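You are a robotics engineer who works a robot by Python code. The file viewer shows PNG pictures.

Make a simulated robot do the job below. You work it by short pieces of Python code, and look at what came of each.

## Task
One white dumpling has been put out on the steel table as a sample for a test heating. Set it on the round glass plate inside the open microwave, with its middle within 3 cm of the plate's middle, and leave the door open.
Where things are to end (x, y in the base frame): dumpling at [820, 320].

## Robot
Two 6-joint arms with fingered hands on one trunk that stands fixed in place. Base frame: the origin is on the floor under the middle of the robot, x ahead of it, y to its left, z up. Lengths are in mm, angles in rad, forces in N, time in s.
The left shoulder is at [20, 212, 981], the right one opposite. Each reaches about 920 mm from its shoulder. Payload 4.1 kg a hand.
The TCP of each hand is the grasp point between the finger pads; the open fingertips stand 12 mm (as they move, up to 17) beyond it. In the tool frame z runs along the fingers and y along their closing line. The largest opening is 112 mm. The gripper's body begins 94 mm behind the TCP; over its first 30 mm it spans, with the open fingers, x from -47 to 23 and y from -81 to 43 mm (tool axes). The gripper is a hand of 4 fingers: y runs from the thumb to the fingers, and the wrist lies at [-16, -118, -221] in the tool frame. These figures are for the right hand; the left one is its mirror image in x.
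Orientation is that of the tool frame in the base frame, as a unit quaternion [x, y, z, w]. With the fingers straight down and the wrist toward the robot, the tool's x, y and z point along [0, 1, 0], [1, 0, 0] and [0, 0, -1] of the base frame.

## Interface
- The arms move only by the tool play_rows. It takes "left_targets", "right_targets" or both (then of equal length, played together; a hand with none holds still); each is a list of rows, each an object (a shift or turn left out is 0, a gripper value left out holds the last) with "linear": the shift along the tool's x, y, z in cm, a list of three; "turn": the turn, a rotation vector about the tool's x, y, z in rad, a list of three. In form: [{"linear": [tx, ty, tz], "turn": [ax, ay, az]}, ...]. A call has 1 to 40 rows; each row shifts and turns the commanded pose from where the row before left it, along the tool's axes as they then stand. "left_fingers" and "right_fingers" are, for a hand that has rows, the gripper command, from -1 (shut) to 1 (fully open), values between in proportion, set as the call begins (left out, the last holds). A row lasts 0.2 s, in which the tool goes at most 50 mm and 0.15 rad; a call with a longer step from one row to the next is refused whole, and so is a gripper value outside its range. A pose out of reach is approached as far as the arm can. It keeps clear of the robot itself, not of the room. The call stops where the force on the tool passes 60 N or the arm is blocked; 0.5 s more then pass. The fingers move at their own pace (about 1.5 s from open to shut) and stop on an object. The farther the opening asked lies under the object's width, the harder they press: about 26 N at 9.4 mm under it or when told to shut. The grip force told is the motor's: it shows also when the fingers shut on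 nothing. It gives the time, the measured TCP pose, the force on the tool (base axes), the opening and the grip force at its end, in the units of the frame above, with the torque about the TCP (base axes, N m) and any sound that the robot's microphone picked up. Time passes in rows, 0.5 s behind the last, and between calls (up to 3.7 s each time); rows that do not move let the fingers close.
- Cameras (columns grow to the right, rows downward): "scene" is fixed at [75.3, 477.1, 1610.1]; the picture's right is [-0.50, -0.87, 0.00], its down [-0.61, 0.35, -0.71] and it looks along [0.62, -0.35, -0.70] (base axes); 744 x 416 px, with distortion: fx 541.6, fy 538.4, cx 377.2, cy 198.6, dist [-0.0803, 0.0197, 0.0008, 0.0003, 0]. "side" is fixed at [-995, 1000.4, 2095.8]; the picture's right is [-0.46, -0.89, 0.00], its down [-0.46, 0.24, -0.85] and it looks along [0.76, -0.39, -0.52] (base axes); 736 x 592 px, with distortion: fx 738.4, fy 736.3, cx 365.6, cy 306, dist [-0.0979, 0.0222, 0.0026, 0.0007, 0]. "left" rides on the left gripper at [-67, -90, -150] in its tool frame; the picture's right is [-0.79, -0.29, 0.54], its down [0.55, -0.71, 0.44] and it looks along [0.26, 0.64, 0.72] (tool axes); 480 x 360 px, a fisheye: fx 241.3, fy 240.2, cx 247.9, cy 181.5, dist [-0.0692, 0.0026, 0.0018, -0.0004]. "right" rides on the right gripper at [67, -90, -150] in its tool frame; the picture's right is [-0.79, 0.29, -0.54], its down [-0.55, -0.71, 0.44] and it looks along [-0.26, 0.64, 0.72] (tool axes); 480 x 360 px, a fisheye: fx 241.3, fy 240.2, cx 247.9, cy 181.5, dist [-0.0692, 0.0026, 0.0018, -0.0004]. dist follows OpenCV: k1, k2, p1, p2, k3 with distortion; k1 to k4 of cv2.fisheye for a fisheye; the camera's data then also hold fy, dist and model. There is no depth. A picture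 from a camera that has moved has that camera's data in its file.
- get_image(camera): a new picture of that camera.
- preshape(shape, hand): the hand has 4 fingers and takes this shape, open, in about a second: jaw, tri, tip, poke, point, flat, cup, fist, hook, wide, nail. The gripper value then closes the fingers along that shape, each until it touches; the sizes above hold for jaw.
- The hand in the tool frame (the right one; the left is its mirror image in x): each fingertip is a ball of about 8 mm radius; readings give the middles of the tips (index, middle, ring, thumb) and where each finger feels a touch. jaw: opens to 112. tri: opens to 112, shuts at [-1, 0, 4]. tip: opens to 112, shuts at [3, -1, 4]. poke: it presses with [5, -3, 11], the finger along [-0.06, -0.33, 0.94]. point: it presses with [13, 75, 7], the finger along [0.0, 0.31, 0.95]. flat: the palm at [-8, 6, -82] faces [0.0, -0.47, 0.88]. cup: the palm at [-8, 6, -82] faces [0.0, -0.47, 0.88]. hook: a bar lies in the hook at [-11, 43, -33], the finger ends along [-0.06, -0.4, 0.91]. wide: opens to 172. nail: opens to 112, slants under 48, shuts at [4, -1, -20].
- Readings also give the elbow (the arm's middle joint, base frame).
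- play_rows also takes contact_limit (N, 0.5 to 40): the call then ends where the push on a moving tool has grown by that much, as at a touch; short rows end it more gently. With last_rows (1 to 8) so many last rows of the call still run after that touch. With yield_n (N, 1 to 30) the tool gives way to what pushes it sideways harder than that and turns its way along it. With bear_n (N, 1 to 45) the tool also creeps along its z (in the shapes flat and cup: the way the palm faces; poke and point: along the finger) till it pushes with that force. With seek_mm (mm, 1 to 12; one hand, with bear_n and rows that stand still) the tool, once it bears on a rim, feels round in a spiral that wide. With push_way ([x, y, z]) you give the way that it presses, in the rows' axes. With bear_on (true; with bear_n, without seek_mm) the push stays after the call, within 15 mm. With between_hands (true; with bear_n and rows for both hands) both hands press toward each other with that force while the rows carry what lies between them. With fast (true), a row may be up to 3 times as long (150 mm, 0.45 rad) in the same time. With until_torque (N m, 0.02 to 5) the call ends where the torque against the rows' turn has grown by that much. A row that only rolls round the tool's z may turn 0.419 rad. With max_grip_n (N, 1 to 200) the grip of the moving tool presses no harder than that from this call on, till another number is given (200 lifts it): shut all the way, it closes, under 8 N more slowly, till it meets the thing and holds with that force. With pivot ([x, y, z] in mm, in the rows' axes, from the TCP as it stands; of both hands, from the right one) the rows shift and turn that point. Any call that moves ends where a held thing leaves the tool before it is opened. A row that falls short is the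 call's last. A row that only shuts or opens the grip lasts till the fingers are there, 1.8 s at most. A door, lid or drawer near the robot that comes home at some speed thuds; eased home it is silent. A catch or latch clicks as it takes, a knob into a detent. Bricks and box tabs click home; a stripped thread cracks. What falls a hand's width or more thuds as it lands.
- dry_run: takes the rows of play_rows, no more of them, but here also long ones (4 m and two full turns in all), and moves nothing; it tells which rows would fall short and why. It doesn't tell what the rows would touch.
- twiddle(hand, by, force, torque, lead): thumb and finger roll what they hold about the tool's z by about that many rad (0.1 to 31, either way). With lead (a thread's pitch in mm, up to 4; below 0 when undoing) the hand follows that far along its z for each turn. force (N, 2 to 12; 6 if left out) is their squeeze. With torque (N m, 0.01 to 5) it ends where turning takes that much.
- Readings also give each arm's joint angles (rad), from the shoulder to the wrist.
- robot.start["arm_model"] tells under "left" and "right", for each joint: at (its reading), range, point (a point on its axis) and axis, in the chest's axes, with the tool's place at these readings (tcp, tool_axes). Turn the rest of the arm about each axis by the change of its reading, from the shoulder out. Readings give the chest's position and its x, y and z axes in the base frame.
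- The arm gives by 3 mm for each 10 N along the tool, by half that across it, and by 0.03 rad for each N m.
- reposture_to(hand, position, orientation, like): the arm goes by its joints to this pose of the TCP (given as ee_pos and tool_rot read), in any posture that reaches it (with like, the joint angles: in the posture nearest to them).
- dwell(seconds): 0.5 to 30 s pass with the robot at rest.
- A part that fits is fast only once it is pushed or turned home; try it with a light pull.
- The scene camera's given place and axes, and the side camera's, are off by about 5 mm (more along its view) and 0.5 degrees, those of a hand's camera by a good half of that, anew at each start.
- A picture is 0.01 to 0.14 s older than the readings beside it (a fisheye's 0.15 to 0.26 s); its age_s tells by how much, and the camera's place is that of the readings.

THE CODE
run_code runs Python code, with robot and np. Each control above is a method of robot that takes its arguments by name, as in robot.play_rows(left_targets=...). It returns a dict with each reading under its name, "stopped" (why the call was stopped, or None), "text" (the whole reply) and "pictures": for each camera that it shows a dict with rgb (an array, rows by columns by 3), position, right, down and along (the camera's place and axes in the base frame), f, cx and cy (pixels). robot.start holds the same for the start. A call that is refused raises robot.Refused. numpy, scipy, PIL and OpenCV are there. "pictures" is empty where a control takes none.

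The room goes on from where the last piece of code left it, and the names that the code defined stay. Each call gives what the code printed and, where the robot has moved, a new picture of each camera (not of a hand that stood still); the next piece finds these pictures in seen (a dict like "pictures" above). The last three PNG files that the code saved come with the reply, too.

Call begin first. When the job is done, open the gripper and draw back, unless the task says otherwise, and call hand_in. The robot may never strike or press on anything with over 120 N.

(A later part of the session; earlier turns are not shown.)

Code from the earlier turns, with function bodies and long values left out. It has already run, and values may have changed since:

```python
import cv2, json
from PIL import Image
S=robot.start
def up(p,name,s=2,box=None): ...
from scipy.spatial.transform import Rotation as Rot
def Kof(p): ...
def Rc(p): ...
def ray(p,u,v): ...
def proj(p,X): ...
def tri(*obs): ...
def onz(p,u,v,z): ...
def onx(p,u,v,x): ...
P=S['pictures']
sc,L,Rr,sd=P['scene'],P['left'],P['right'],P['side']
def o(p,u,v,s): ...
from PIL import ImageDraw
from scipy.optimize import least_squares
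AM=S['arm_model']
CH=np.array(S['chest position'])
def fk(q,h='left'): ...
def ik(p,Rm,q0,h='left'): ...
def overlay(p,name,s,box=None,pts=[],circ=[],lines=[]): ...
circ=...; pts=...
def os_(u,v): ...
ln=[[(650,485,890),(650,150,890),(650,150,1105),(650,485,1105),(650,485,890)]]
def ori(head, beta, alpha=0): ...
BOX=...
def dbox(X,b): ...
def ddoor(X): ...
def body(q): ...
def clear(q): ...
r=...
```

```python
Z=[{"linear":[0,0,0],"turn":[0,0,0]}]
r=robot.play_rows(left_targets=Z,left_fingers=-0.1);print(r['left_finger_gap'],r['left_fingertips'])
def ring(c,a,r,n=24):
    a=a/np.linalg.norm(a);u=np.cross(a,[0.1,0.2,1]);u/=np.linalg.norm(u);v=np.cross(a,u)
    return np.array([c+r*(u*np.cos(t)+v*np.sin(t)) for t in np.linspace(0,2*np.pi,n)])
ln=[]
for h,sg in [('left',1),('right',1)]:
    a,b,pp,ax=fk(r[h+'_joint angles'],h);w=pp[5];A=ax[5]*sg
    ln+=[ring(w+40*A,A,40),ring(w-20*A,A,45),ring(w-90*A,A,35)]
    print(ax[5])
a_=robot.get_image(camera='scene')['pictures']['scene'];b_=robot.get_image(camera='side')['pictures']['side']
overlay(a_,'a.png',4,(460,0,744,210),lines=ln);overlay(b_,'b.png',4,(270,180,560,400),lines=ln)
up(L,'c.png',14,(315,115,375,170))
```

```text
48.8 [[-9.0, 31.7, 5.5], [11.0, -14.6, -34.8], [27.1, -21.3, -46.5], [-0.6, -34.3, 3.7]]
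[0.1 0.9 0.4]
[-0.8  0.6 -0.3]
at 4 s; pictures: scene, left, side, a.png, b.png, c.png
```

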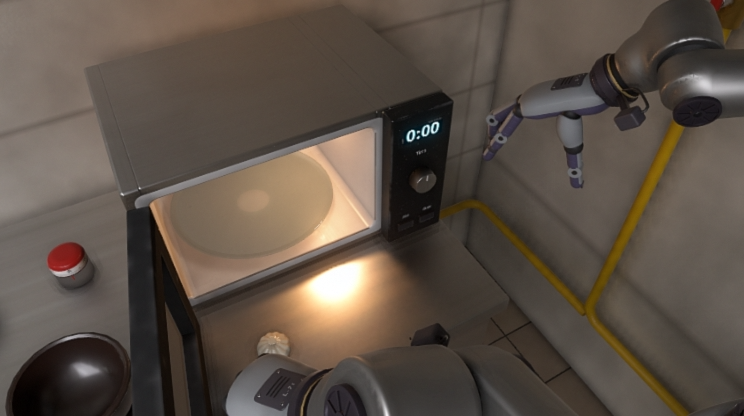

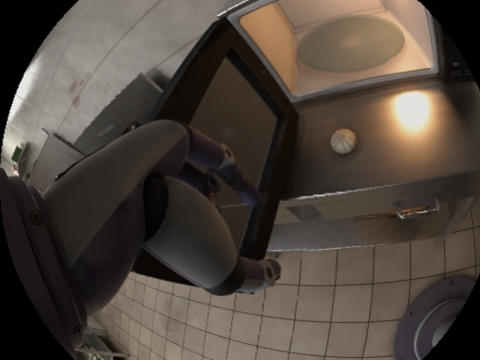

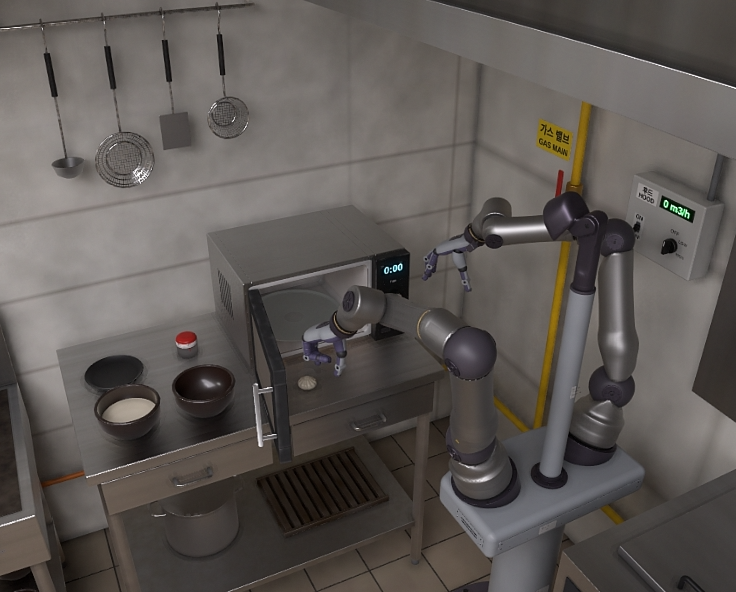

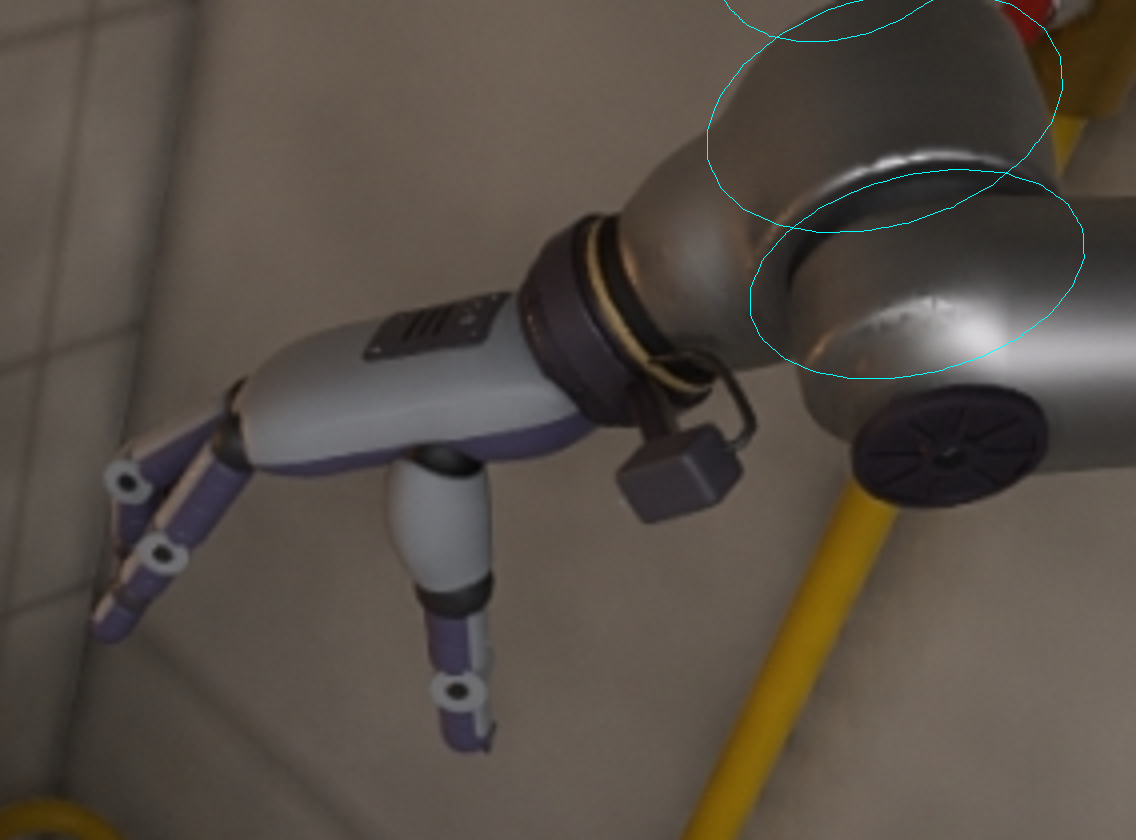

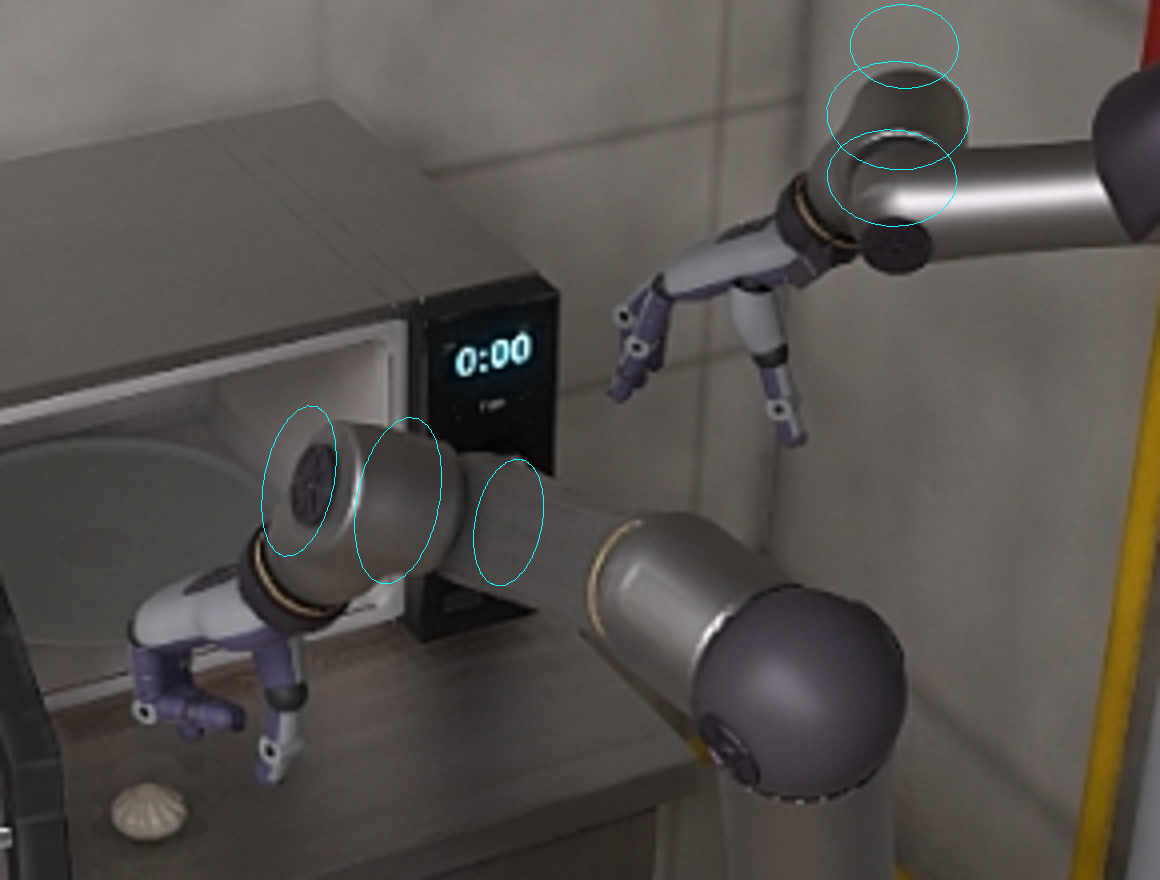

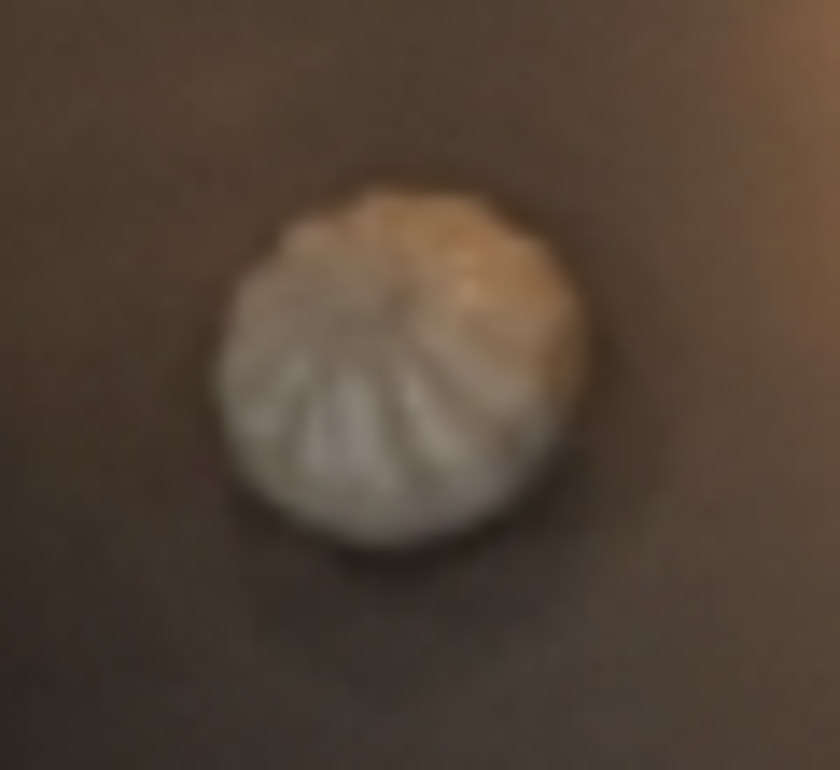

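```python
def body(q):
    p,R,pp,ax=fk(q);T=lambda v:p+R@np.array(v,float)
    w=pp[5];a=ax[5]
    return {'wrist':(np.vstack([ring(w+35*a,a,40),ring(w,a,44),ring(w-35*a,a,45),ring(w-88*a,a,35)]),0),'fore':(np.linspace(w-52*a,pp[4],8),42),'flange':(np.linspace(T([16,-55,-138]),w,5),38),
      'cam':(np.array([T([-69,-96,-158])]),22),'palm':(np.linspace(T([13,-40,-115]),T([13,25,-75]),4),38),'upper':(np.linspace(pp[1],pp[3],6),55)}
def flip(q):
    q=q.copy();q[4]+=np.pi if q[4]<0 else -np.pi;q[5]*=-1;q[6]+=np.pi if q[6]<0 else -np.pi;return q
res=[]
for sg in [1,-1]:
  for head in [40,50,60,70,80]:
    for beta in [45,50,55,60]:
      for al in [0,7]:
        Rm=ori(sg*head,sg*beta,al)
        for q4 in [-2,-.7,.7,2]:
            q,e=ik(np.array([818,320,920.]),Rm,[0.1,0.9,0,1.0,q4,0.3*sg*np.sign(-q4),-q4-sg*1.0])
            if e<1:
                c=clear(q);res.append((c[0][0],sg*head,sg*beta,al,tuple(np.round(q*57.3).astype(int).tolist()),c[0][1:]))
res=sorted(set(res),reverse=True)
for b in [45,50,55,60]:
  for sg in [1,-1]:
    for x in [x for x in res if x[2]==b*sg][:5]:
        Rm=ori(*x[1:4]);q=np.array(x[4])/57.3
        for X in np.linspace([818,320,930],[523,398,900],12): q,e=ik(X,Rm,q)
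        q,e=ik(np.array([523,398,866.]),Rm,q)
        print(x,'|',round(e),np.round(q*57.3),clear(q)[0])
```

```text
(22, 80, 45, 7, (0, 57, 0, 73, -108, 47, 168), ('cam', 'top')) | 79 [  13.   22.    0.  129. -116.   42.  172.] (32, 'palm', 'door')
(22, 70, 45, 7, (4, 54, 0, 77, -119, 36, 171), ('cam', 'top')) | 78 [  18.   20.    0.  130. -128.   35.  172.] (28, 'palm', 'door')
(17, 50, 45, 7, (13, 53, 0, 54, 137, -9, -103), ('wrist', 'top')) | 0 [ 21.  25.   0. 133.  -1. -43.  32.] (20, 'palm', 'door')
(9, 70, 45, 0, (4, 53, 0, 75, -108, 31, 164), ('cam', 'top')) | 70 [  20.   19.    0.  128. -124.   28.  172.] (22, 'palm', 'door')
(9, 60, 45, 0, (8, 52, 0, 75, -115, 20, 163), ('cam', 'top')) | 69 [  24.   19.    0.  126. -135.   19.  172.] (19, 'palm', 'door')
(7, -60, -45, 7, (13, 54, 0, 65, -113, -18, 25), ('flange', 'top')) | 0 [ 28.  22.   0. 133. -52. -37. -52.] (41, 'palm', 'table')
(0, -40, -45, 7, (10, 53, 0, 65, -151, 2, 75), ('wrist', 'top')) | 62 [  20.   23.    0.  129. -164.   30.   85.] (47, 'palm', 'table')
(0, -50, -45, 7, (5, 52, 0, 70, -61, -3, -17), ('wrist', 'top')) | 0 [ 21.  22.   0. 134. -28. -37. -64.] (41, 'palm', 'table')
(0, -70, -45, 7, (17, 59, 0, 50, -129, -35, 36), ('wrist', 'top')) | 0 [ 35.  23.   0. 129. -77. -40. -40.] (8, 'wrist', 'door')
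(-9, -50, -45, 7, (2, 54, 0, 55, 0, 11, -77), ('fore', 'top')) | 30 [  27.   22.    0.  106.   82.   21. -172.] (30, 'wrist', 'door')
(26, 50, 50, 7, (14, 53, 0, 57, 136, -3, -99), ('palm', 'floor')) | 0 [ 24.  26.   0. 135.  -9. -49.  39.] (17, 'palm', 'table')
(26, 40, 50, 7, (7, 54, 0, 62, -5, -1, 40), ('palm', 'floor')) | 0 [  43.   27.    0.  115.  120.   39. -109.] (-2, 'fore', 'door')
(22, 40, 50, 7, (7, 54, 0, 60, 4, 1, 32), ('wrist', 'top')) | 0 [  43.   27.    0.  115.  120.   39. -109.] (-2, 'fore', 'door')
(16, 40, 50, 0, (11, 53, 0, 69, -65, -4, 103), ('cam', 'top')) | 0 [ 30.  25.   0. 130. -34. -37.  56.] (7, 'palm', 'door')
(4, 40, 50, 0, (7, 55, 0, 53, 2, 12, 37), ('wrist', 'top')) | 0 [ 41.  26.   0. 110. 109.  31. -91.] (-10, 'fore', 'door')
(18, -70, -50, 7, (15, 55, 0, 63, -109, -28, 13), ('wrist', 'top')) | 0 [ 34.  24.   0. 131. -69. -44. -51.] (19, 'wrist', 'door')
(12, -60, -50, 7, (9, 52, 0, 72, -77, -14, -11), ('wrist', 'top')) | 0 [ 27.  23.   0. 135. -45. -43. -62.] (37, 'palm', 'table')
(10, -40, -50, 7, (10, 53, 0, 67, -164, 7, 85), ('wrist', 'top')) | 63 [  19.   24.    0.  132. -164.   39.   85.] (44, 'palm', 'table')
(10, -80, -50, 7, (19, 63, 0, 43, -126, -46, 27), ('wrist', 'top')) | 0 [ 40.  26.   0. 125. -91. -47. -40.] (-7, 'flange', 'door')
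(6, -60, -50, 0, (10, 53, 0, 69, -106, -11, 13), ('flange', 'top')) | 0 [ 23.  21.   0. 134. -37. -35. -69.] (34, 'palm', 'table')
(20, 50, 55, 7, (14, 53, 0, 57, 117, 1, -77), ('palm', 'floor')) | 0 [  44.   29.    0.  124.  138.   49. -121.] (11, 'palm', 'table')
(20, 40, 55, 7, (9, 53, 0, 70, -27, -12, 64), ('palm', 'floor')) | 0 [ 33.  28.   0. 133. -35. -51.  51.] (8, 'palm', 'door')
(17, 60, 55, 7, (5, 53, 0, 59, 71, -17, -24), ('fore', 'top')) | 0 [ 20.  29.   0. 137.   2. -61.  41.] (11, 'palm', 'table')
(17, 40, 55, 0, (11, 53, 0, 70, -53, -8, 93), ('palm', 'floor')) | 0 [ 32.  26.   0. 131. -39. -43.  60.] (5, 'palm', 'door')
(13, 70, 55, 7, (2, 55, 0, 58, 75, -29, -23), ('fore', 'top')) | 0 [ 13.  31.   0. 136.  19. -65.  39.] (11, 'palm', 'table')
(28, -60, -55, 7, (7, 51, 0, 75, -51, -15, -39), ('wrist', 'top')) | 0 [ 27.  24.   0. 137. -41. -49. -70.] (32, 'palm', 'table')
(26, -70, -55, 7, (13, 53, 0, 71, -88, -25, -10), ('wrist', 'top')) | 0 [ 34.  25.   0. 134. -63. -48. -60.] (29, 'wrist', 'door')
(21, -80, -55, 7, (18, 58, 0, 57, -112, -39, 9), ('wrist', 'left')) | 0 [ 40.  26.   0. 127. -85. -51. -50.] (-1, 'flange', 'door')
(16, -70, -55, 0, (13, 53, 0, 69, -100, -20, -3), ('wrist', 'top')) | 0 [ 30.  23.   0. 134. -57. -42. -66.] (30, 'palm', 'table')
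(15, -80, -55, 0, (17, 57, 0, 56, -121, -36, 13), ('wrist', 'top')) | 0 [ 37.  24.   0. 129. -81. -44. -55.] (2, 'wrist', 'door')
(14, 80, 60, 7, (-1, 58, 0, 58, 70, -41, -10), ('palm', 'floor')) | 0 [  9.  36.   0. 136.  29. -76.  45.] (5, 'palm', 'table')
(14, 70, 60, 7, (1, 55, 0, 62, 60, -30, -5), ('palm', 'floor')) | 0 [ 15.  34.   0. 138.  13. -72.  45.] (5, 'palm', 'table')
(14, 60, 60, 7, (4, 54, 0, 65, 45, -20, 5), ('palm', 'floor')) | 0 [ 22.  32.   0. 139.  -4. -67.  46.] (5, 'palm', 'table')
(14, 50, 60, 7, (17, 54, 0, 62, 140, 11, -98), ('palm', 'floor')) | 0 [  46.   31.    0.  123.  135.   54. -117.] (5, 'palm', 'table')
(14, 50, 60, 7, (6, 53, 0, 68, 12, -15, 34), ('palm', 'floor')) | 0 [ 29.  30.   0. 137. -21. -62.  49.] (5, 'palm', 'table')
(26, -60, -60, 0, (4, 52, 0, 73, -30, -10, -65), ('cam', 'floor')) | 0 [ 23.  24.   0. 139. -31. -49. -83.] (25, 'palm', 'table')
(25, -70, -60, 0, (11, 52, 0, 75, -75, -20, -29), ('cam', 'floor')) | 0 [ 31.  24.   0. 136. -53. -47. -74.] (25, 'palm', 'table')
(22, -40, -60, 0, (7, 54, 0, 73, -152, 19, 65), ('cam', 'floor')) | 52 [  18.   28.    0.  136. -164.   53.   78.] (30, 'palm', 'table')
(22, -80, -60, 0, (16, 55, 0, 65, -104, -32, -7), ('cam', 'floor')) | 0 [ 38.  25.   0. 131. -76. -48. -64.] (7, 'wrist', 'door')
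(17, -60, -60, 7, (6, 51, 0, 76, -35, -18, -57), ('cam', 'floor')) | 0 [ 27.  26.   0. 139. -37. -56. -77.] (27, 'palm', 'table')
at 4 s; pictures: none, as the robot has not moved
```

```python
RG=ori(-64,-55,7)
tips=np.array([[-9.0,31.7,5.5],[11.0,-14.6,-34.8],[27.1,-21.3,-46.5],[-0.6,-34.3,3.7]])
print(tips@RG.T, 'cam',RG@[-67,-90,-150],'wrist',RG@[16,-118,-221])
qh,e=ik(np.array([520,370,990.]),RG,np.radians([27,24,0,137,-41,-49,-70]));print(e,np.degrees(qh))
qs=np.array(r['left_joint angles'])
for t in np.linspace(0,1,11):
    q=qs+(qh-qs)*t;p,R,pp,ax=fk(q)
    tp=np.array([p+R@np.array(v) for v in [[-12,63,4],[0,-64,2]]])
    print(round(t,1),p,clear(q)[0],ddoor(tp),pp[3])
q=qh
for X in np.linspace([523,398,950],[600,330,950],4).tolist()+np.linspace([640,322,950],[820,320,935],6).tolist()+[[820,320,915]]:
    q,e=ik(np.array(X),RG,q);print(np.array(X),round(e),np.degrees(q),clear(q)[:2])
```

```text
[[ 13.8 -29.7  -6.6]
 [-27.9   6.5  27. ]
 [-32.1  14.5  45.9]
 [-12.4  31.5  -6.8]] cam [-185.8   13.    20. ] wrist [-213.3   45.3  124.4]
3.5945733454169998e-12 [ 20.4   6.7   0.  135.8 -53.8 -33.6 -49.4]
0.0 [ 304.4  435.9 1072.5] (42, 'palm', 'door') [ 76.4 143.7] [ -92.1  320.4 1320.7]
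0.1 [ 330.4  433.2 1062.8] (48, 'palm', 'door') [ 85.2 132.1] [ -73.2  322.3 1325.8]
0.2 [ 355.8  429.9 1052.8] (57, 'palm', 'door') [ 95.3 120.4] [ -54.1  324.8 1329.6]
0.3 [ 380.6  425.7 1042.5] (67, 'palm', 'door') [106.3 109.2] [ -35.   327.8 1332.2]
0.4 [ 404.6  420.5 1032.4] (77, 'palm', 'door') [118.1  99.2] [ -15.8  331.3 1333.5]
0.5 [ 427.7  414.2 1022.7] (88, 'palm', 'door') [130.2  90.9] [   3.3  335.3 1333.5]
0.6 [ 449.5  406.8 1013.6] (91, 'palm', 'door') [142.6  84.8] [  22.2  339.8 1332.3]
0.7 [ 470.   398.4 1005.5] (90, 'wrist', 'door') [155.   80.9] [  40.9  344.8 1329.8]
0.8 [488.7 389.3 998.7] (85, 'wrist', 'door') [167.   79.3] [  59.3  350.3 1326.1]
0.9 [505.5 379.7 993.5] (82, 'wrist', 'door') [178.6  79.9] [  77.2  356.2 1321.1]
1.0 [520. 370. 990.] (79, 'wrist', 'door') [189.2  82.3] [  94.7  362.4 1315. ]
[523. 398. 950.] 0 [ 27.   12.4   0.  134.8 -56.9 -39.4 -52.2] [(52, 'wrist', 'door'), (59, 'flange', 'door')]
[548.7 375.3 950. ] 0 [ 21.   14.9   0.  132.3 -49.4 -36.8 -55.4] [(72, 'wrist', 'door'), (77, 'flange', 'door')]
[574.3 352.7 950. ] 0 [ 15.7  17.6   0.  129.2 -42.5 -34.4 -58.3] [(91, 'wrist', 'door'), (95, 'flange', 'door')]
[600. 330. 950.] 0 [ 10.9  20.6   0.  125.3 -36.3 -32.1 -61.1] [(98, 'palm', 'top'), (99, 'cam', 'table')]
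[640. 322. 950.] 0 [  8.9  25.2   0.  117.7 -36.  -28.9 -59.4] [(77, 'palm', 'top'), (80, 'palm', 'floor')]
[676.  321.6 947. ] 0 [  8.5  29.7   0.  110.2 -38.7 -26.5 -56.1] [(69, 'palm', 'floor'), (70, 'palm', 'top')]
[712.  321.2 944. ] 0 [  8.3  34.4   0.  102.4 -42.7 -24.  -51.5] [(62, 'flange', 'top'), (64, 'palm', 'top')]
[748.  320.8 941. ] 0 [  8.3  39.4   0.   93.9 -48.7 -21.5 -45. ] [(49, 'flange', 'top'), (62, 'palm', 'floor')]
[784.  320.4 938. ] 0 [  8.6  44.8   0.   84.5 -57.9 -19.4 -35.4] [(37, 'flange', 'top'), (37, 'wrist', 'top')]
[820. 320. 935.] 0 [  9.6  50.9   0.   73.5 -72.6 -18.  -20.5] [(13, 'wrist', 'top'), (26, 'flange', 'top')]
[820 320 915] 0 [  9.7  52.4   0.   73.9 -67.5 -18.7 -26. ] [(23, 'cam', 'floor'), (29, 'wrist', 'top')]
at 4 s; pictures: none, as the robot has not moved
```

```python
def show(r):
    global last
    last=r
    for k in ['stopped','clock','left_ee_pos','left_contact_force','left_ft_torque','left_finger_gap','left_finger_force','left_fingertips']: print(k,r.get(k))
    q=np.array(r['left_joint angles']);print('q',np.degrees(q),clear(q)[:2])
    Rm=Rot.from_quat(r['left_tool_rot']).as_matrix()
    print('tips base',(np.array(r['left_ee_pos'])+np.array(r['left_fingertips'])@Rm.T)[[0,3]].round(1).tolist())
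    for l in r['text'].split('\n'):
        if any(w in l for w in ['touch','sound','heard','short','feel']): print(l)
r=robot.reposture_to(hand='left',position=[520,370,990],orientation=Rot.from_matrix(RG).as_quat().tolist(),like=qh.tolist())
show(r)
p=robot.get_image(camera='left')['pictures']['left'];up(p,'a.png',3)
```

```text
stopped None
clock 6.1
left_ee_pos [520.5, 370.5, 990.0]
left_contact_force [-0.1, 0.0, 0.4]
left_ft_torque [0.0, -0.02, 0.01]
left_finger_gap 49.3
left_finger_force 0.1
left_fingertips [[-9.0, 31.7, 5.5], [11.0, -14.6, -34.8], [26.7, -21.4, -44.3], [-0.6, -34.3, 3.7]]
q [ 20.3   6.6   0.  135.7 -53.9 -33.5 -49.2] [(79, 'wrist', 'door'), (87, 'flange', 'door')]
tips base [[534.3, 340.8, 983.4], [508.1, 402.0, 983.2]]
at 6 s; pictures: scene, left, side, a.png
```

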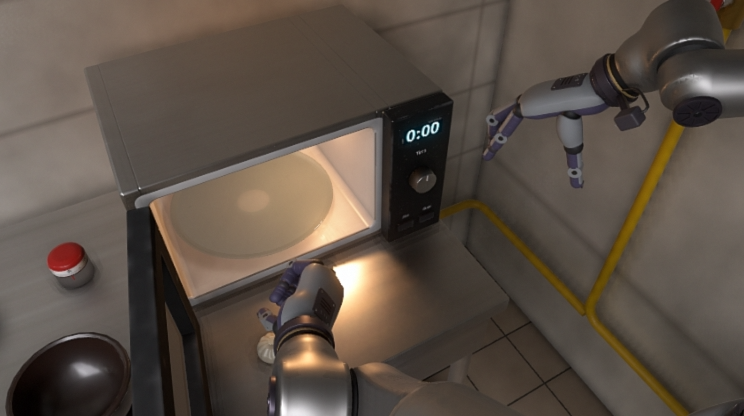

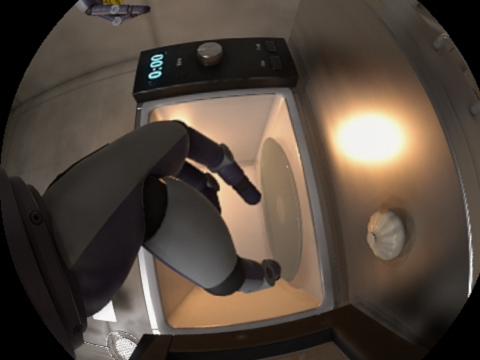

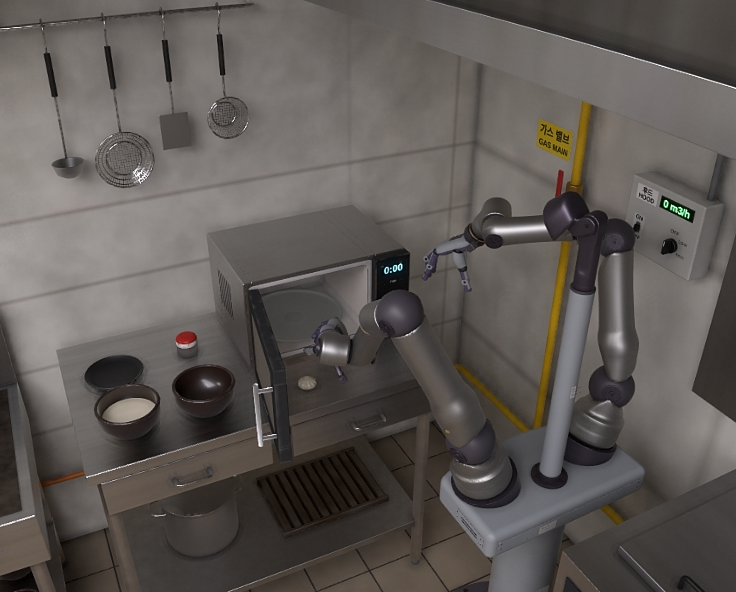

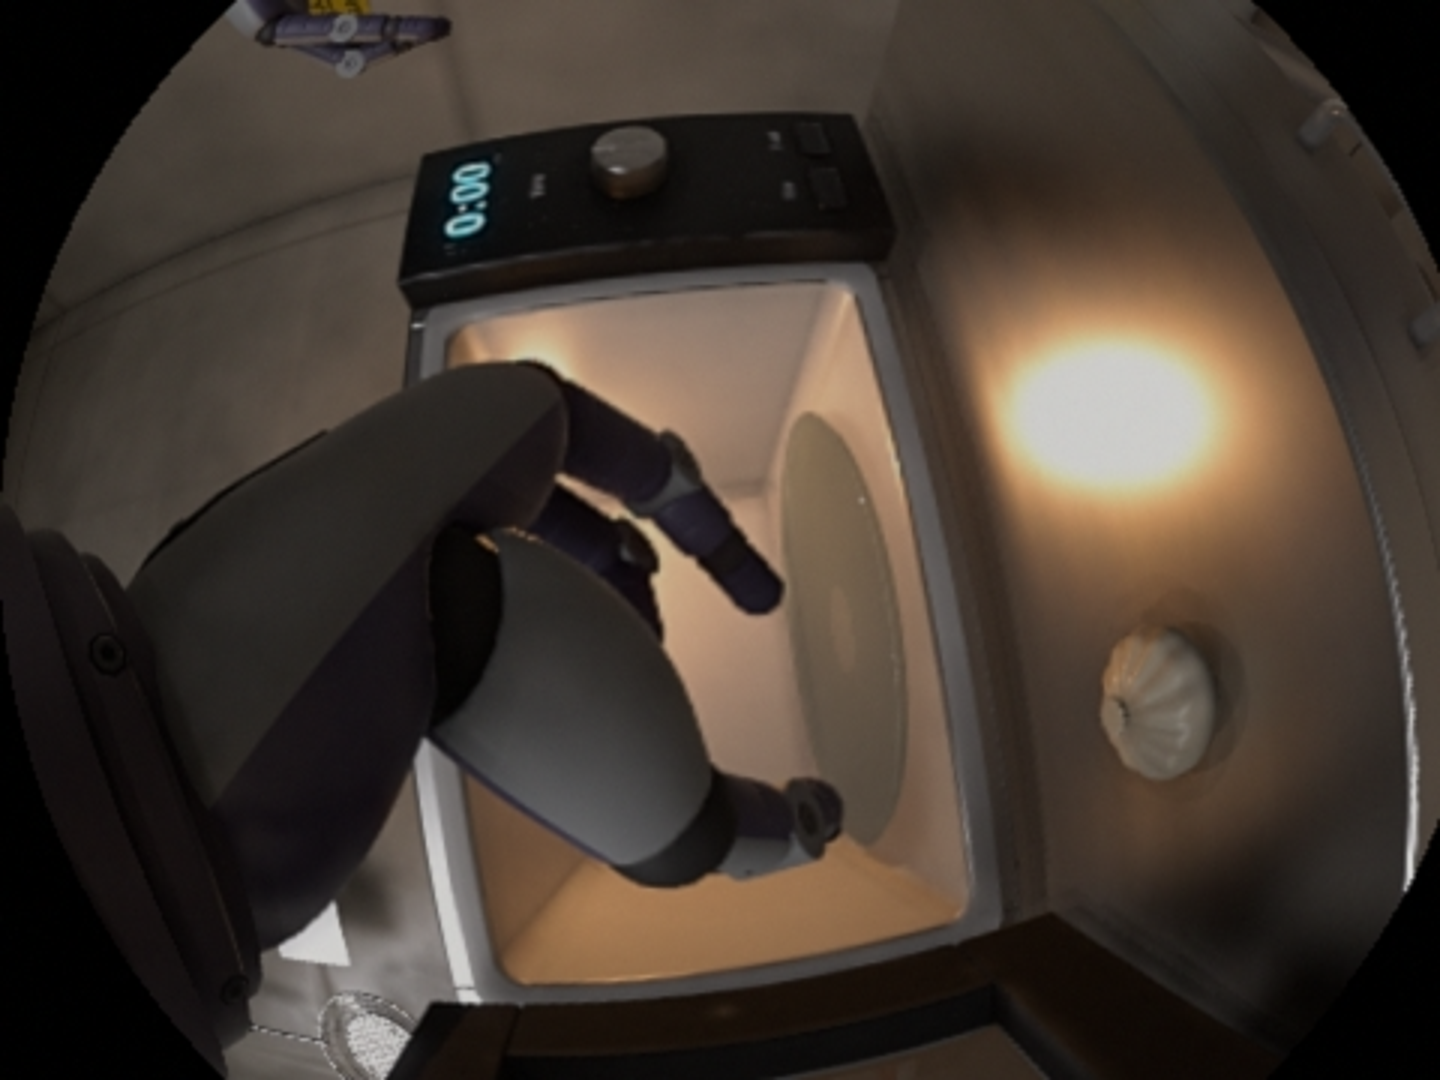

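```python
L1=p
print('dump',tri(o(L,1031,424,3),o(L1,1160,703,3)),'knob',tri(o(L,1028,411,3),o(L1,1120,712,3)))
print('plate',tri(o(L,1053,123,3),o(L1,843,630,3)))
print('BL',tri(o(L,884,292,3),o(L1,975,922,3)),'BR',tri(o(L,1297,207,3),o(L1,853,277,3)),'TL',tri(o(L,712,55,3),o(L1,503,988,3)))
print('TR',onx(*o(L1,445,327,3),650),'top edge',onx(*o(L1,470,830,3),650),'floor edge',onx(*o(L1,932,620,3),650))
def rows_to(p0,R0,p1,R1,step=20,astep=0.08):
    rv=Rot.from_matrix(R0.T@R1).as_rotvec();n=int(max(1,np.ceil(np.linalg.norm(p1-p0)/step),np.ceil(np.linalg.norm(rv)/astep)))
    rows=[];R=R0.copy()
    for i in range(n):
        rows.append({'linear':(R.T@(p1-p0)/n/10).tolist(),'turn':(rv/n).tolist()});R=R@Rot.from_rotvec(rv/n).as_matrix()
    return rows
def go(p1,R1=None,step=20,hold=0,**kw):
    p0=np.array(last['left_ee_pos']);R0=Rot.from_quat(last['left_tool_rot']).as_matrix()
    r=robot.play_rows(left_targets=rows_to(p0,R0,np.array(p1,float),RG if R1 is None else R1,step)+Z*hold,**kw);show(r);return r
r=go([505,385,915],left_fingers=0.6,step=12,hold=2)
L2=robot.get_image(camera='left')['pictures']['left'];up(L2,'a.png',3)
```

```text
dump (array([542.1, 398.8, 843.6]), array([0.1, 0.1])) knob (array([534. , 396.3, 868.2]), array([0.8, 0.8]))
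plate (array([844.1, 311. , 880.5]), array([0.8, 0.8]))
BL (array([668.7, 493.1, 879.2]), array([3.6, 3.6])) BR (array([650.3, 146.7, 885.9]), array([4.1, 4.1])) TL (array([ 664.3,  490.9, 1112.5]), array([2.8, 2.8]))
TR [ 650.   148.9 1113.1] top edge [ 650.   409.8 1109.2] floor edge [650.  339.6 885.3]
stopped None
clock 7.9
left_ee_pos [503.7, 384.2, 913.7]
left_contact_force [-0.4, 0.0, 0.2]
left_ft_torque [0.01, -0.03, -0.03]
left_finger_gap 90.8
left_finger_force 0.0
left_fingertips [[-11.1, 50.7, 5.0], [11.0, -14.6, -34.8], [26.7, -21.4, -44.3], [0.4, -52.8, 3.5]]
q [ 27.3  15.    0.  140.4 -50.  -44.4 -61.8] [(73, 'wrist', 'door'), (76, 'flange', 'door')]
tips base [[524.4, 336.7, 908.0], [483.6, 432.5, 905.6]]
at 8 s; pictures: scene, left, side, a.png
```

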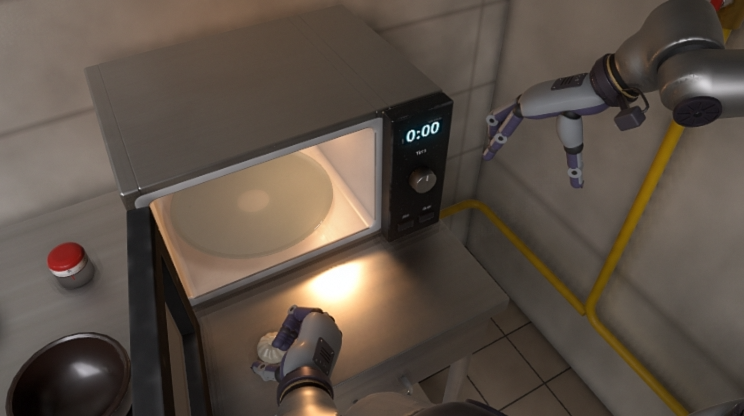

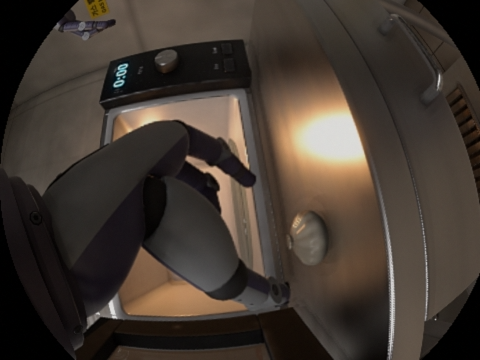

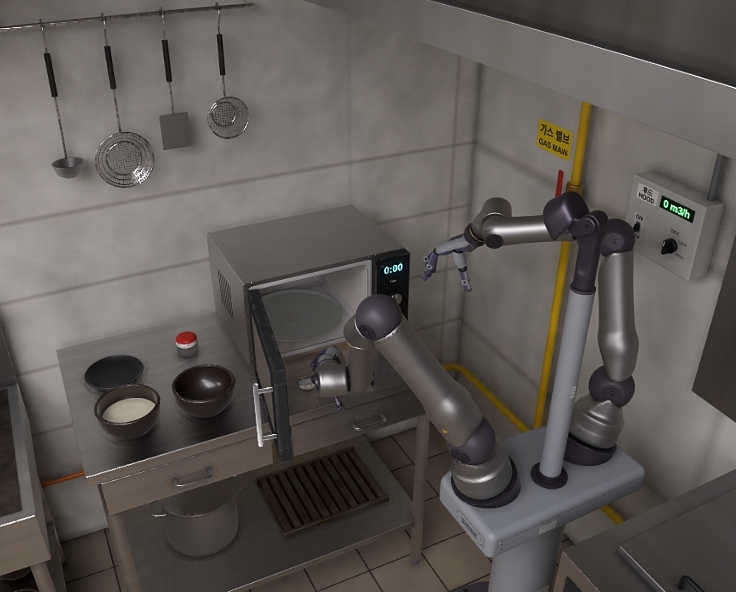

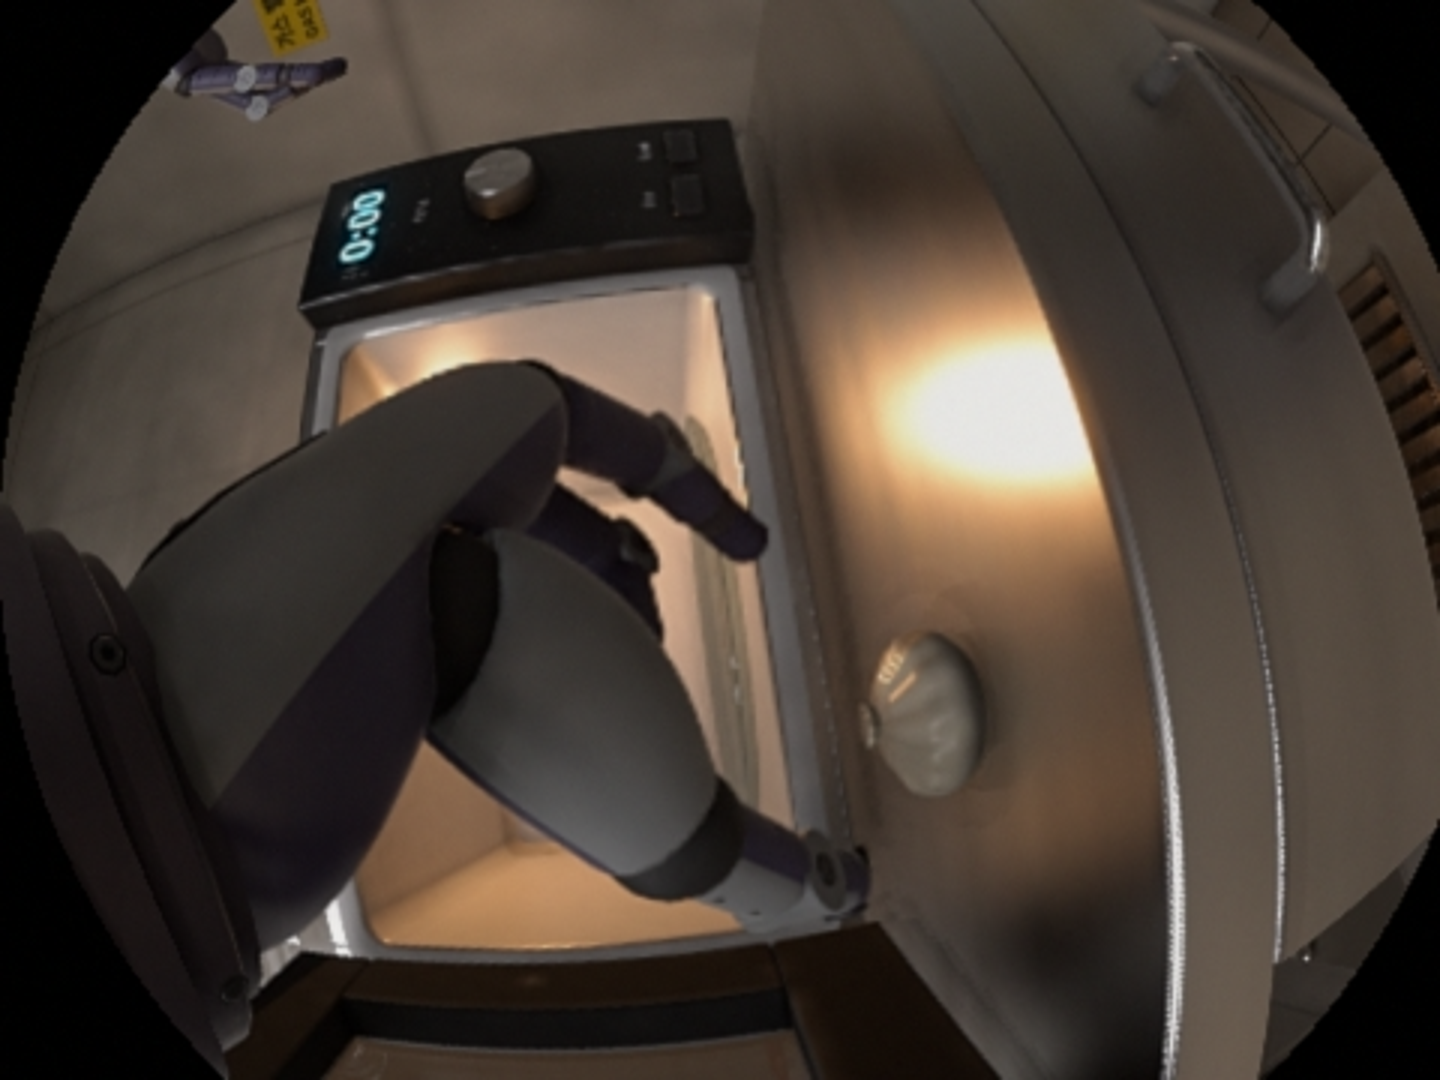

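```python
sc2=seen['scene']
up(L2,'a.png',10,(265,195,345,285));up(L1,'b.png',10,(350,190,430,280));up(sc2,'c.png',10,(235,300,335,400))
for pic,rr in [(L2,last)]:
    Rm=Rot.from_quat(rr['left_tool_rot']).as_matrix()
    tp=np.array(rr['left_ee_pos'])+np.array(rr['left_fingertips'])@Rm.T
    print((proj(pic,tp)+.5)*3-.5, proj(sc2,tp))
    print(Rm.T@(pic['position']-rr['left_ee_pos']))
print('knob',tri(o(L,1028,411,3),o(L1,1120,712,3),o(L2,868,724,3)),tri(o(L1,1120,712,3),o(L2,868,724,3)))
```

```text
[[740.9 536. ]
 [645.5 722.8]
 [570.5 769.4]
 [825.  875.3]] [[310.8 316.8]
 [288.2 345.5]
 [281.6 343.3]
 [262.  366.8]]
[ -66.3  -90.6 -149.2]
knob (array([525.3, 396.1, 877.4]), array([2.4, 2.4, 2.5])) (array([515.8, 396.9, 881.4]), array([1.1, 1.1]))
at 8 s; pictures: a.png, b.png, c.png
```

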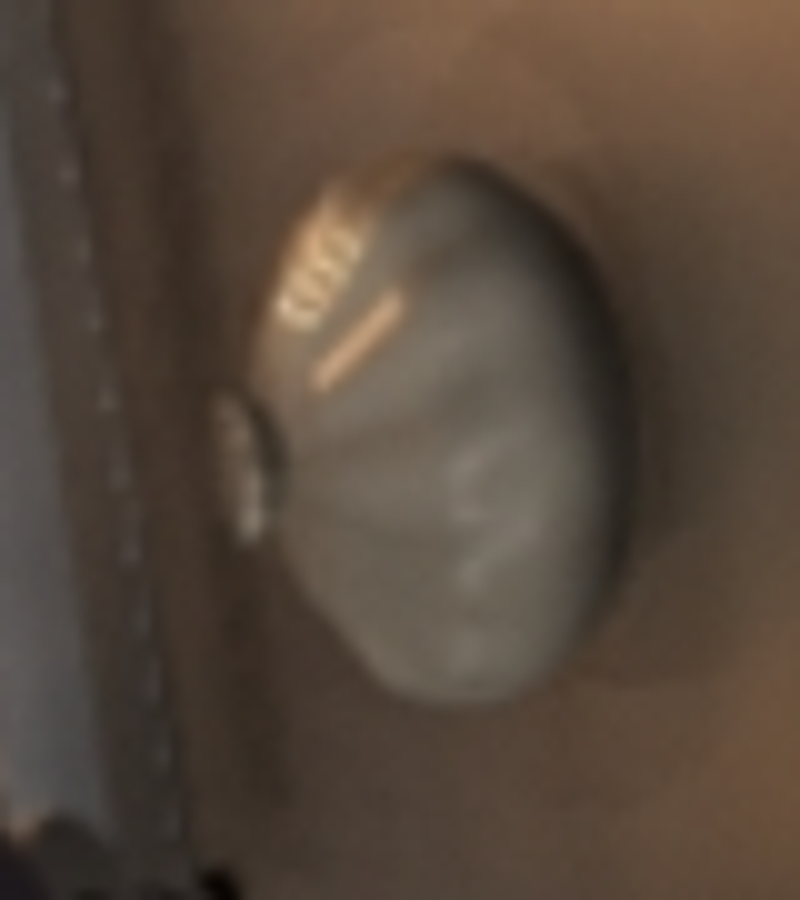

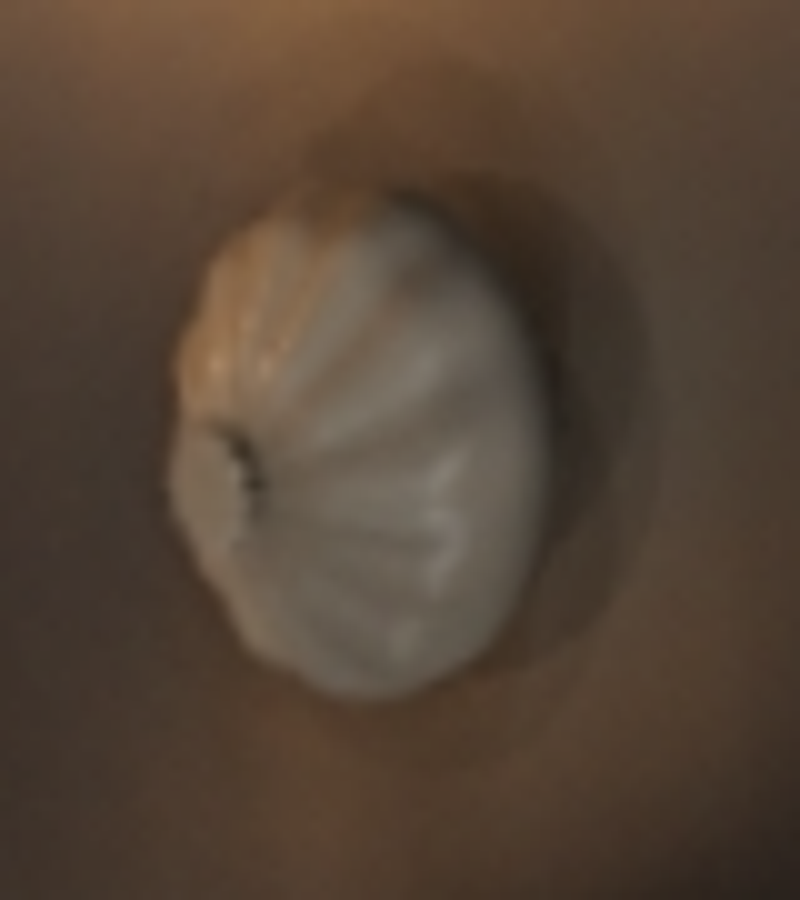

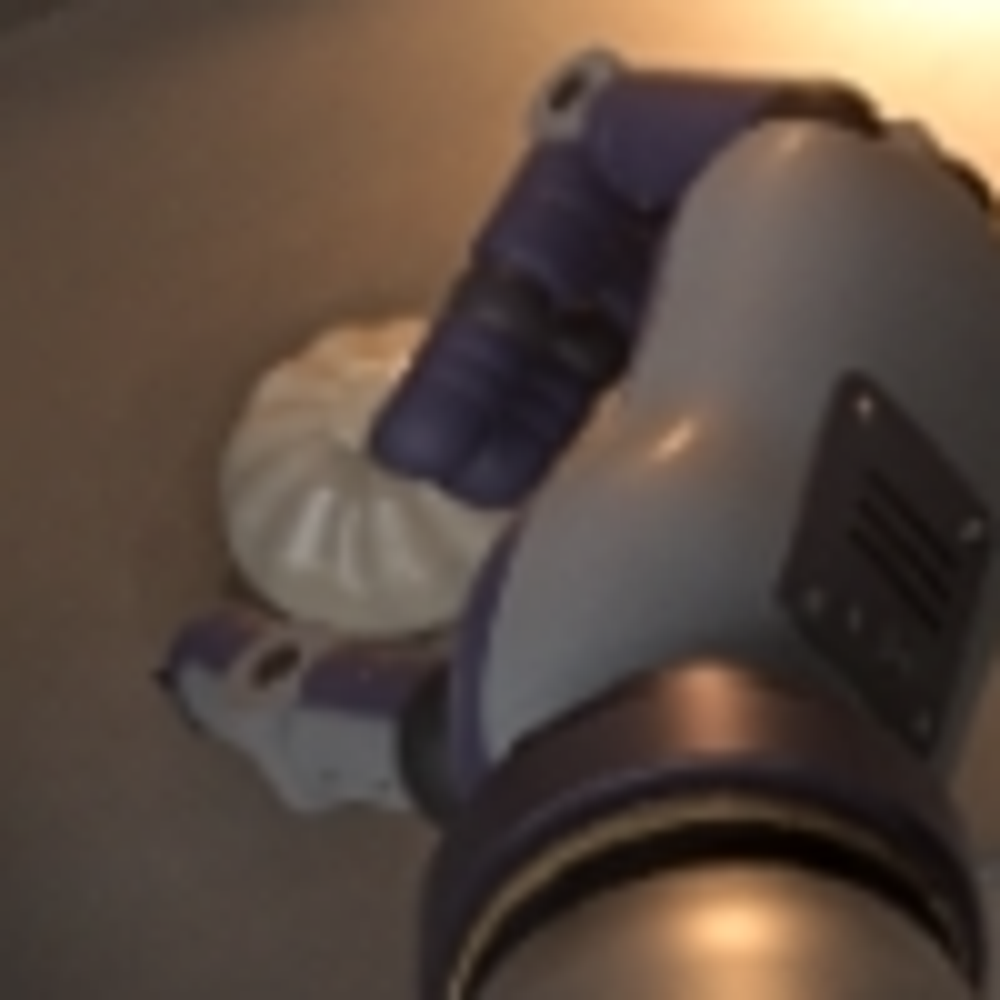

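```python
def oc(p,u,v,s,x0,y0): return (p,(u+.5)/s-.5+x0,(v+.5)/s-.5+y0)
def cam_of(p):
    if p['model']=='fisheye': return 'right' if p is Rr else 'left'
    return 'scene' if p['position'][0]>0 else 'side'
CN=['scene','side','left','right']
def corr(p,c):
    q=dict(p);R=Rc(p);q['position']=np.array(p['position'])+R@c[:3];R2=R@Rot.from_rotvec(c[3:]).as_matrix()
    q['right'],q['down'],q['along']=R2.T;return q
F={'knot':[oc(L,375,300,14,315,115),oc(L1,207,490,10,350,190),oc(L2,240,470,10,265,195),o(sc,547,680,2),os_(428,791)],
 'belly':[oc(L,402,368,14,315,115),oc(L1,378,445,10,350,190),oc(L2,452,430,10,265,195),oc(sc2,385,478,10,235,300),o(Rr,315,274,3),os_(429,813)],
 'plate':[o(sc,506,402,2),o(L,1053,123,3),o(Rr,655,262,3),o(L1,843,630,3),os_(372,548)],
 'pBL':[o(sc,779,483,2),o(Rr,570,503,3),o(L1,893,232,3),o(L2,752,218,3),os_(702,641)],
 'pBR':[o(sc,878,443,2),o(Rr,655,637,3),o(L1,853,115,3),o(L2,728,120,3)],
 'pTR':[o(sc,906,203,2),o(L1,423,157,3),o(L2,332,185,3),os_(838,293)],
 'pTL':[o(Rr,810,212,3),o(L1,398,282,3),o(L2,299,305,3)],
 'dial':[o(sc,848,363,2),o(Rr,692,474,3),o(L1,628,153,3),o(L2,498,177,3)],
 'oBR':[o(sc,746,455,2),o(L,1295,205,3),o(L1,851,281,3),o(L2,712,286,3)],
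 'oBL':[o(sc,385,597,2),o(L,886,288,3),o(Rr,428,160,3),o(L1,968,918,3)],
 'oTL':[o(sc,299,408,2),o(L,718,60,3),o(L1,507,982,3),o(L2,372,941,3)],
 'oTR':[o(sc,749,258,2),o(L1,449,331,3),o(L2,347,350,3),os_(668,340)]}
def tipsb(rr,h='left'): return np.array(rr[h+'_ee_pos'])+np.array(rr[h+'_fingertips'])@Rot.from_quat(rr[h+'_tool_rot']).as_matrix().T
KN=[(tipsb(last)[3],oc(sc2,215,665,10,235,300)),(tipsb(last)[2],oc(sc2,420,435,10,235,300)),(tipsb(last)[0],o(L2,745,540,3)),(tipsb(S)[0],o(L,733,510,3)),(tipsb(S)[1],o(L,678,549,3)),
    (tipsb(S,'right')[3],o(sc,1153,364,2)),(tipsb(S,'right')[0],o(sc,976,312,2)),(tipsb(S,'right')[0],o(Rr,742,505,3)),(tipsb(S,'right')[0],o(L1,440,28,3)),(tipsb(S,'right')[0],o(L2,337,68,3)),
    (tipsb(S,'right')[3],os_(1072,432)),(tipsb(S,'right')[0],os_(900,390)),(tipsb(S)[3],os_(594,788)),(tipsb(S)[0],os_(381,738))]
names=list(F);X0=np.array([tri(*F[n])[0] for n in names])
sig=np.array([[5,5,8,.009,.009,.009]]*2+[[3,3,4,.005,.005,.005]]*2)
def resid(x):
    c=x[:24].reshape(4,6)*sig;X=x[24:].reshape(-1,3);out=[x[:24]]
    for n,Xn in zip(names,X):
        for p,u,v in F[n]: out.append(proj(corr(p,c[CN.index(cam_of(p))]),Xn)[0]-[u,v])
    for Xn,(p,u,v) in KN: out.append((proj(corr(p,c[CN.index(cam_of(p))]),Xn)[0]-[u,v])/1.5)
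    return np.concatenate(out)
sol=least_squares(resid,np.r_[np.zeros(24),X0.ravel()],loss='soft_l1')
CC=sol.x[:24].reshape(4,6)*sig;print(sol.x[:24].reshape(4,6),np.sqrt(np.mean(sol.fun[24:]**2)))
for n,X in zip(names,sol.x[24:].reshape(-1,3)): print(n,X)
C=lambda p:corr(p,CC[CN.index(cam_of(p))])
B=sol.x[24:].reshape(-1,3)[1]
for pic,a,b in [(L2,oc(L2,440,155,10,265,195),oc(L2,462,705,10,265,195)),(L1,oc(L1,375,190,10,350,190),oc(L1,370,698,10,350,190))]:
    d1=ray(C(pic),*a[1:])[1];d2=ray(C(pic),*b[1:])[1];print('dia',np.linalg.norm(d1-d2)*np.linalg.norm(B-C(pic)['position']))
print('table edge',tri(o(C(L1),1400,700,3),o(C(L2),1155,690,3)))
print('plate front rim top',onx(*o(C(L2),738,660,3),680),onx(*o(C(L1),903,650,3),680))
```

```text
[[ 0.4 -0.1  0.7 -0.5  0.2 -0.4]
 [ 0.  -0.2  0.7  0.  -0.3 -0.3]
 [-0.2 -0.1  0.8 -0.4 -0.6  0.9]
 [ 1.9  0.4  0.6 -1.2  0.1 -1.3]] 1.2812209324114199
knot [525.3 397.  881.5]
belly [526.4 397.8 860.8]
plate [820.8 315.7 888.7]
pBL [620.4 134.8 866.6]
pBR [620.6  28.5 864.2]
pTR [ 621.7   27.6 1133.7]
pTL [ 621.7  134.7 1134.7]
dial [ 601.8   82.9 1005.2]
oBR [647.5 153.  889.2]
oBL [652.9 483.7 892.9]
oTL [ 654.7  485.8 1108.4]
oTR [ 649.8  152.1 1109.7]
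dia 50.15021913418746
dia 49.81198771581772
table edge (array([429. , 406.9, 852.3]), array([4.1, 4.1]))
plate front rim top [680.  354.8 901. ] [680.  348.5 895.1]
at 8 s; pictures: none, as the robot has not moved
```

```python
r=go([525.5,396.7,910],left_fingers=0.35,step=8,hold=1)
r=go([525.5,396.7,878],step=5,contact_limit=3)
L3=robot.get_image(camera='left')['pictures']['left'];up(L3,'a.png',6,(190,140,350,320))
s3=robot.get_image(camera='scene')['pictures']['scene'];up(s3,'b.png',8,(225,290,345,400))
```

```text
stopped None
clock 9.3
left_ee_pos [525.8, 396.4, 909.8]
left_contact_force [-0.2, -0.4, 0.7]
left_ft_torque [-0.01, 0.0, 0.02]
left_finger_gap 78.2
left_finger_force 0.1
left_fingertips [[-9.5, 43.8, 5.3], [10.8, -15.7, -34.9], [26.7, -20.8, -45.6], [0.1, -46.3, 4.5]]
q [ 27.7  17.7   0.  135.5 -52.2 -43.1 -59.2] [(56, 'wrist', 'door'), (60, 'flange', 'door')]
tips base [[544.4, 355.7, 904.4], [509.1, 439.1, 901.7]]
stopped None
clock 11.3
left_ee_pos [526.9, 398.3, 878.5]
left_contact_force [0.1, -0.3, 0.0]
left_ft_torque [0.01, -0.04, 0.0]
left_finger_gap 78.7
left_finger_force 0.0
left_fingertips [[-9.5, 43.8, 5.3], [10.8, -15.7, -34.9], [26.7, -20.8, -45.6], [0.1, -46.3, 4.5]]
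q [ 29.   22.3   0.  135.9 -49.5 -46.9 -64.9] [(46, 'palm', 'table'), (57, 'wrist', 'door')]
tips base [[545.6, 357.6, 872.9], [510.2, 441.0, 870.5]]
at 11 s; pictures: scene, left, side, a.png, b.png
```

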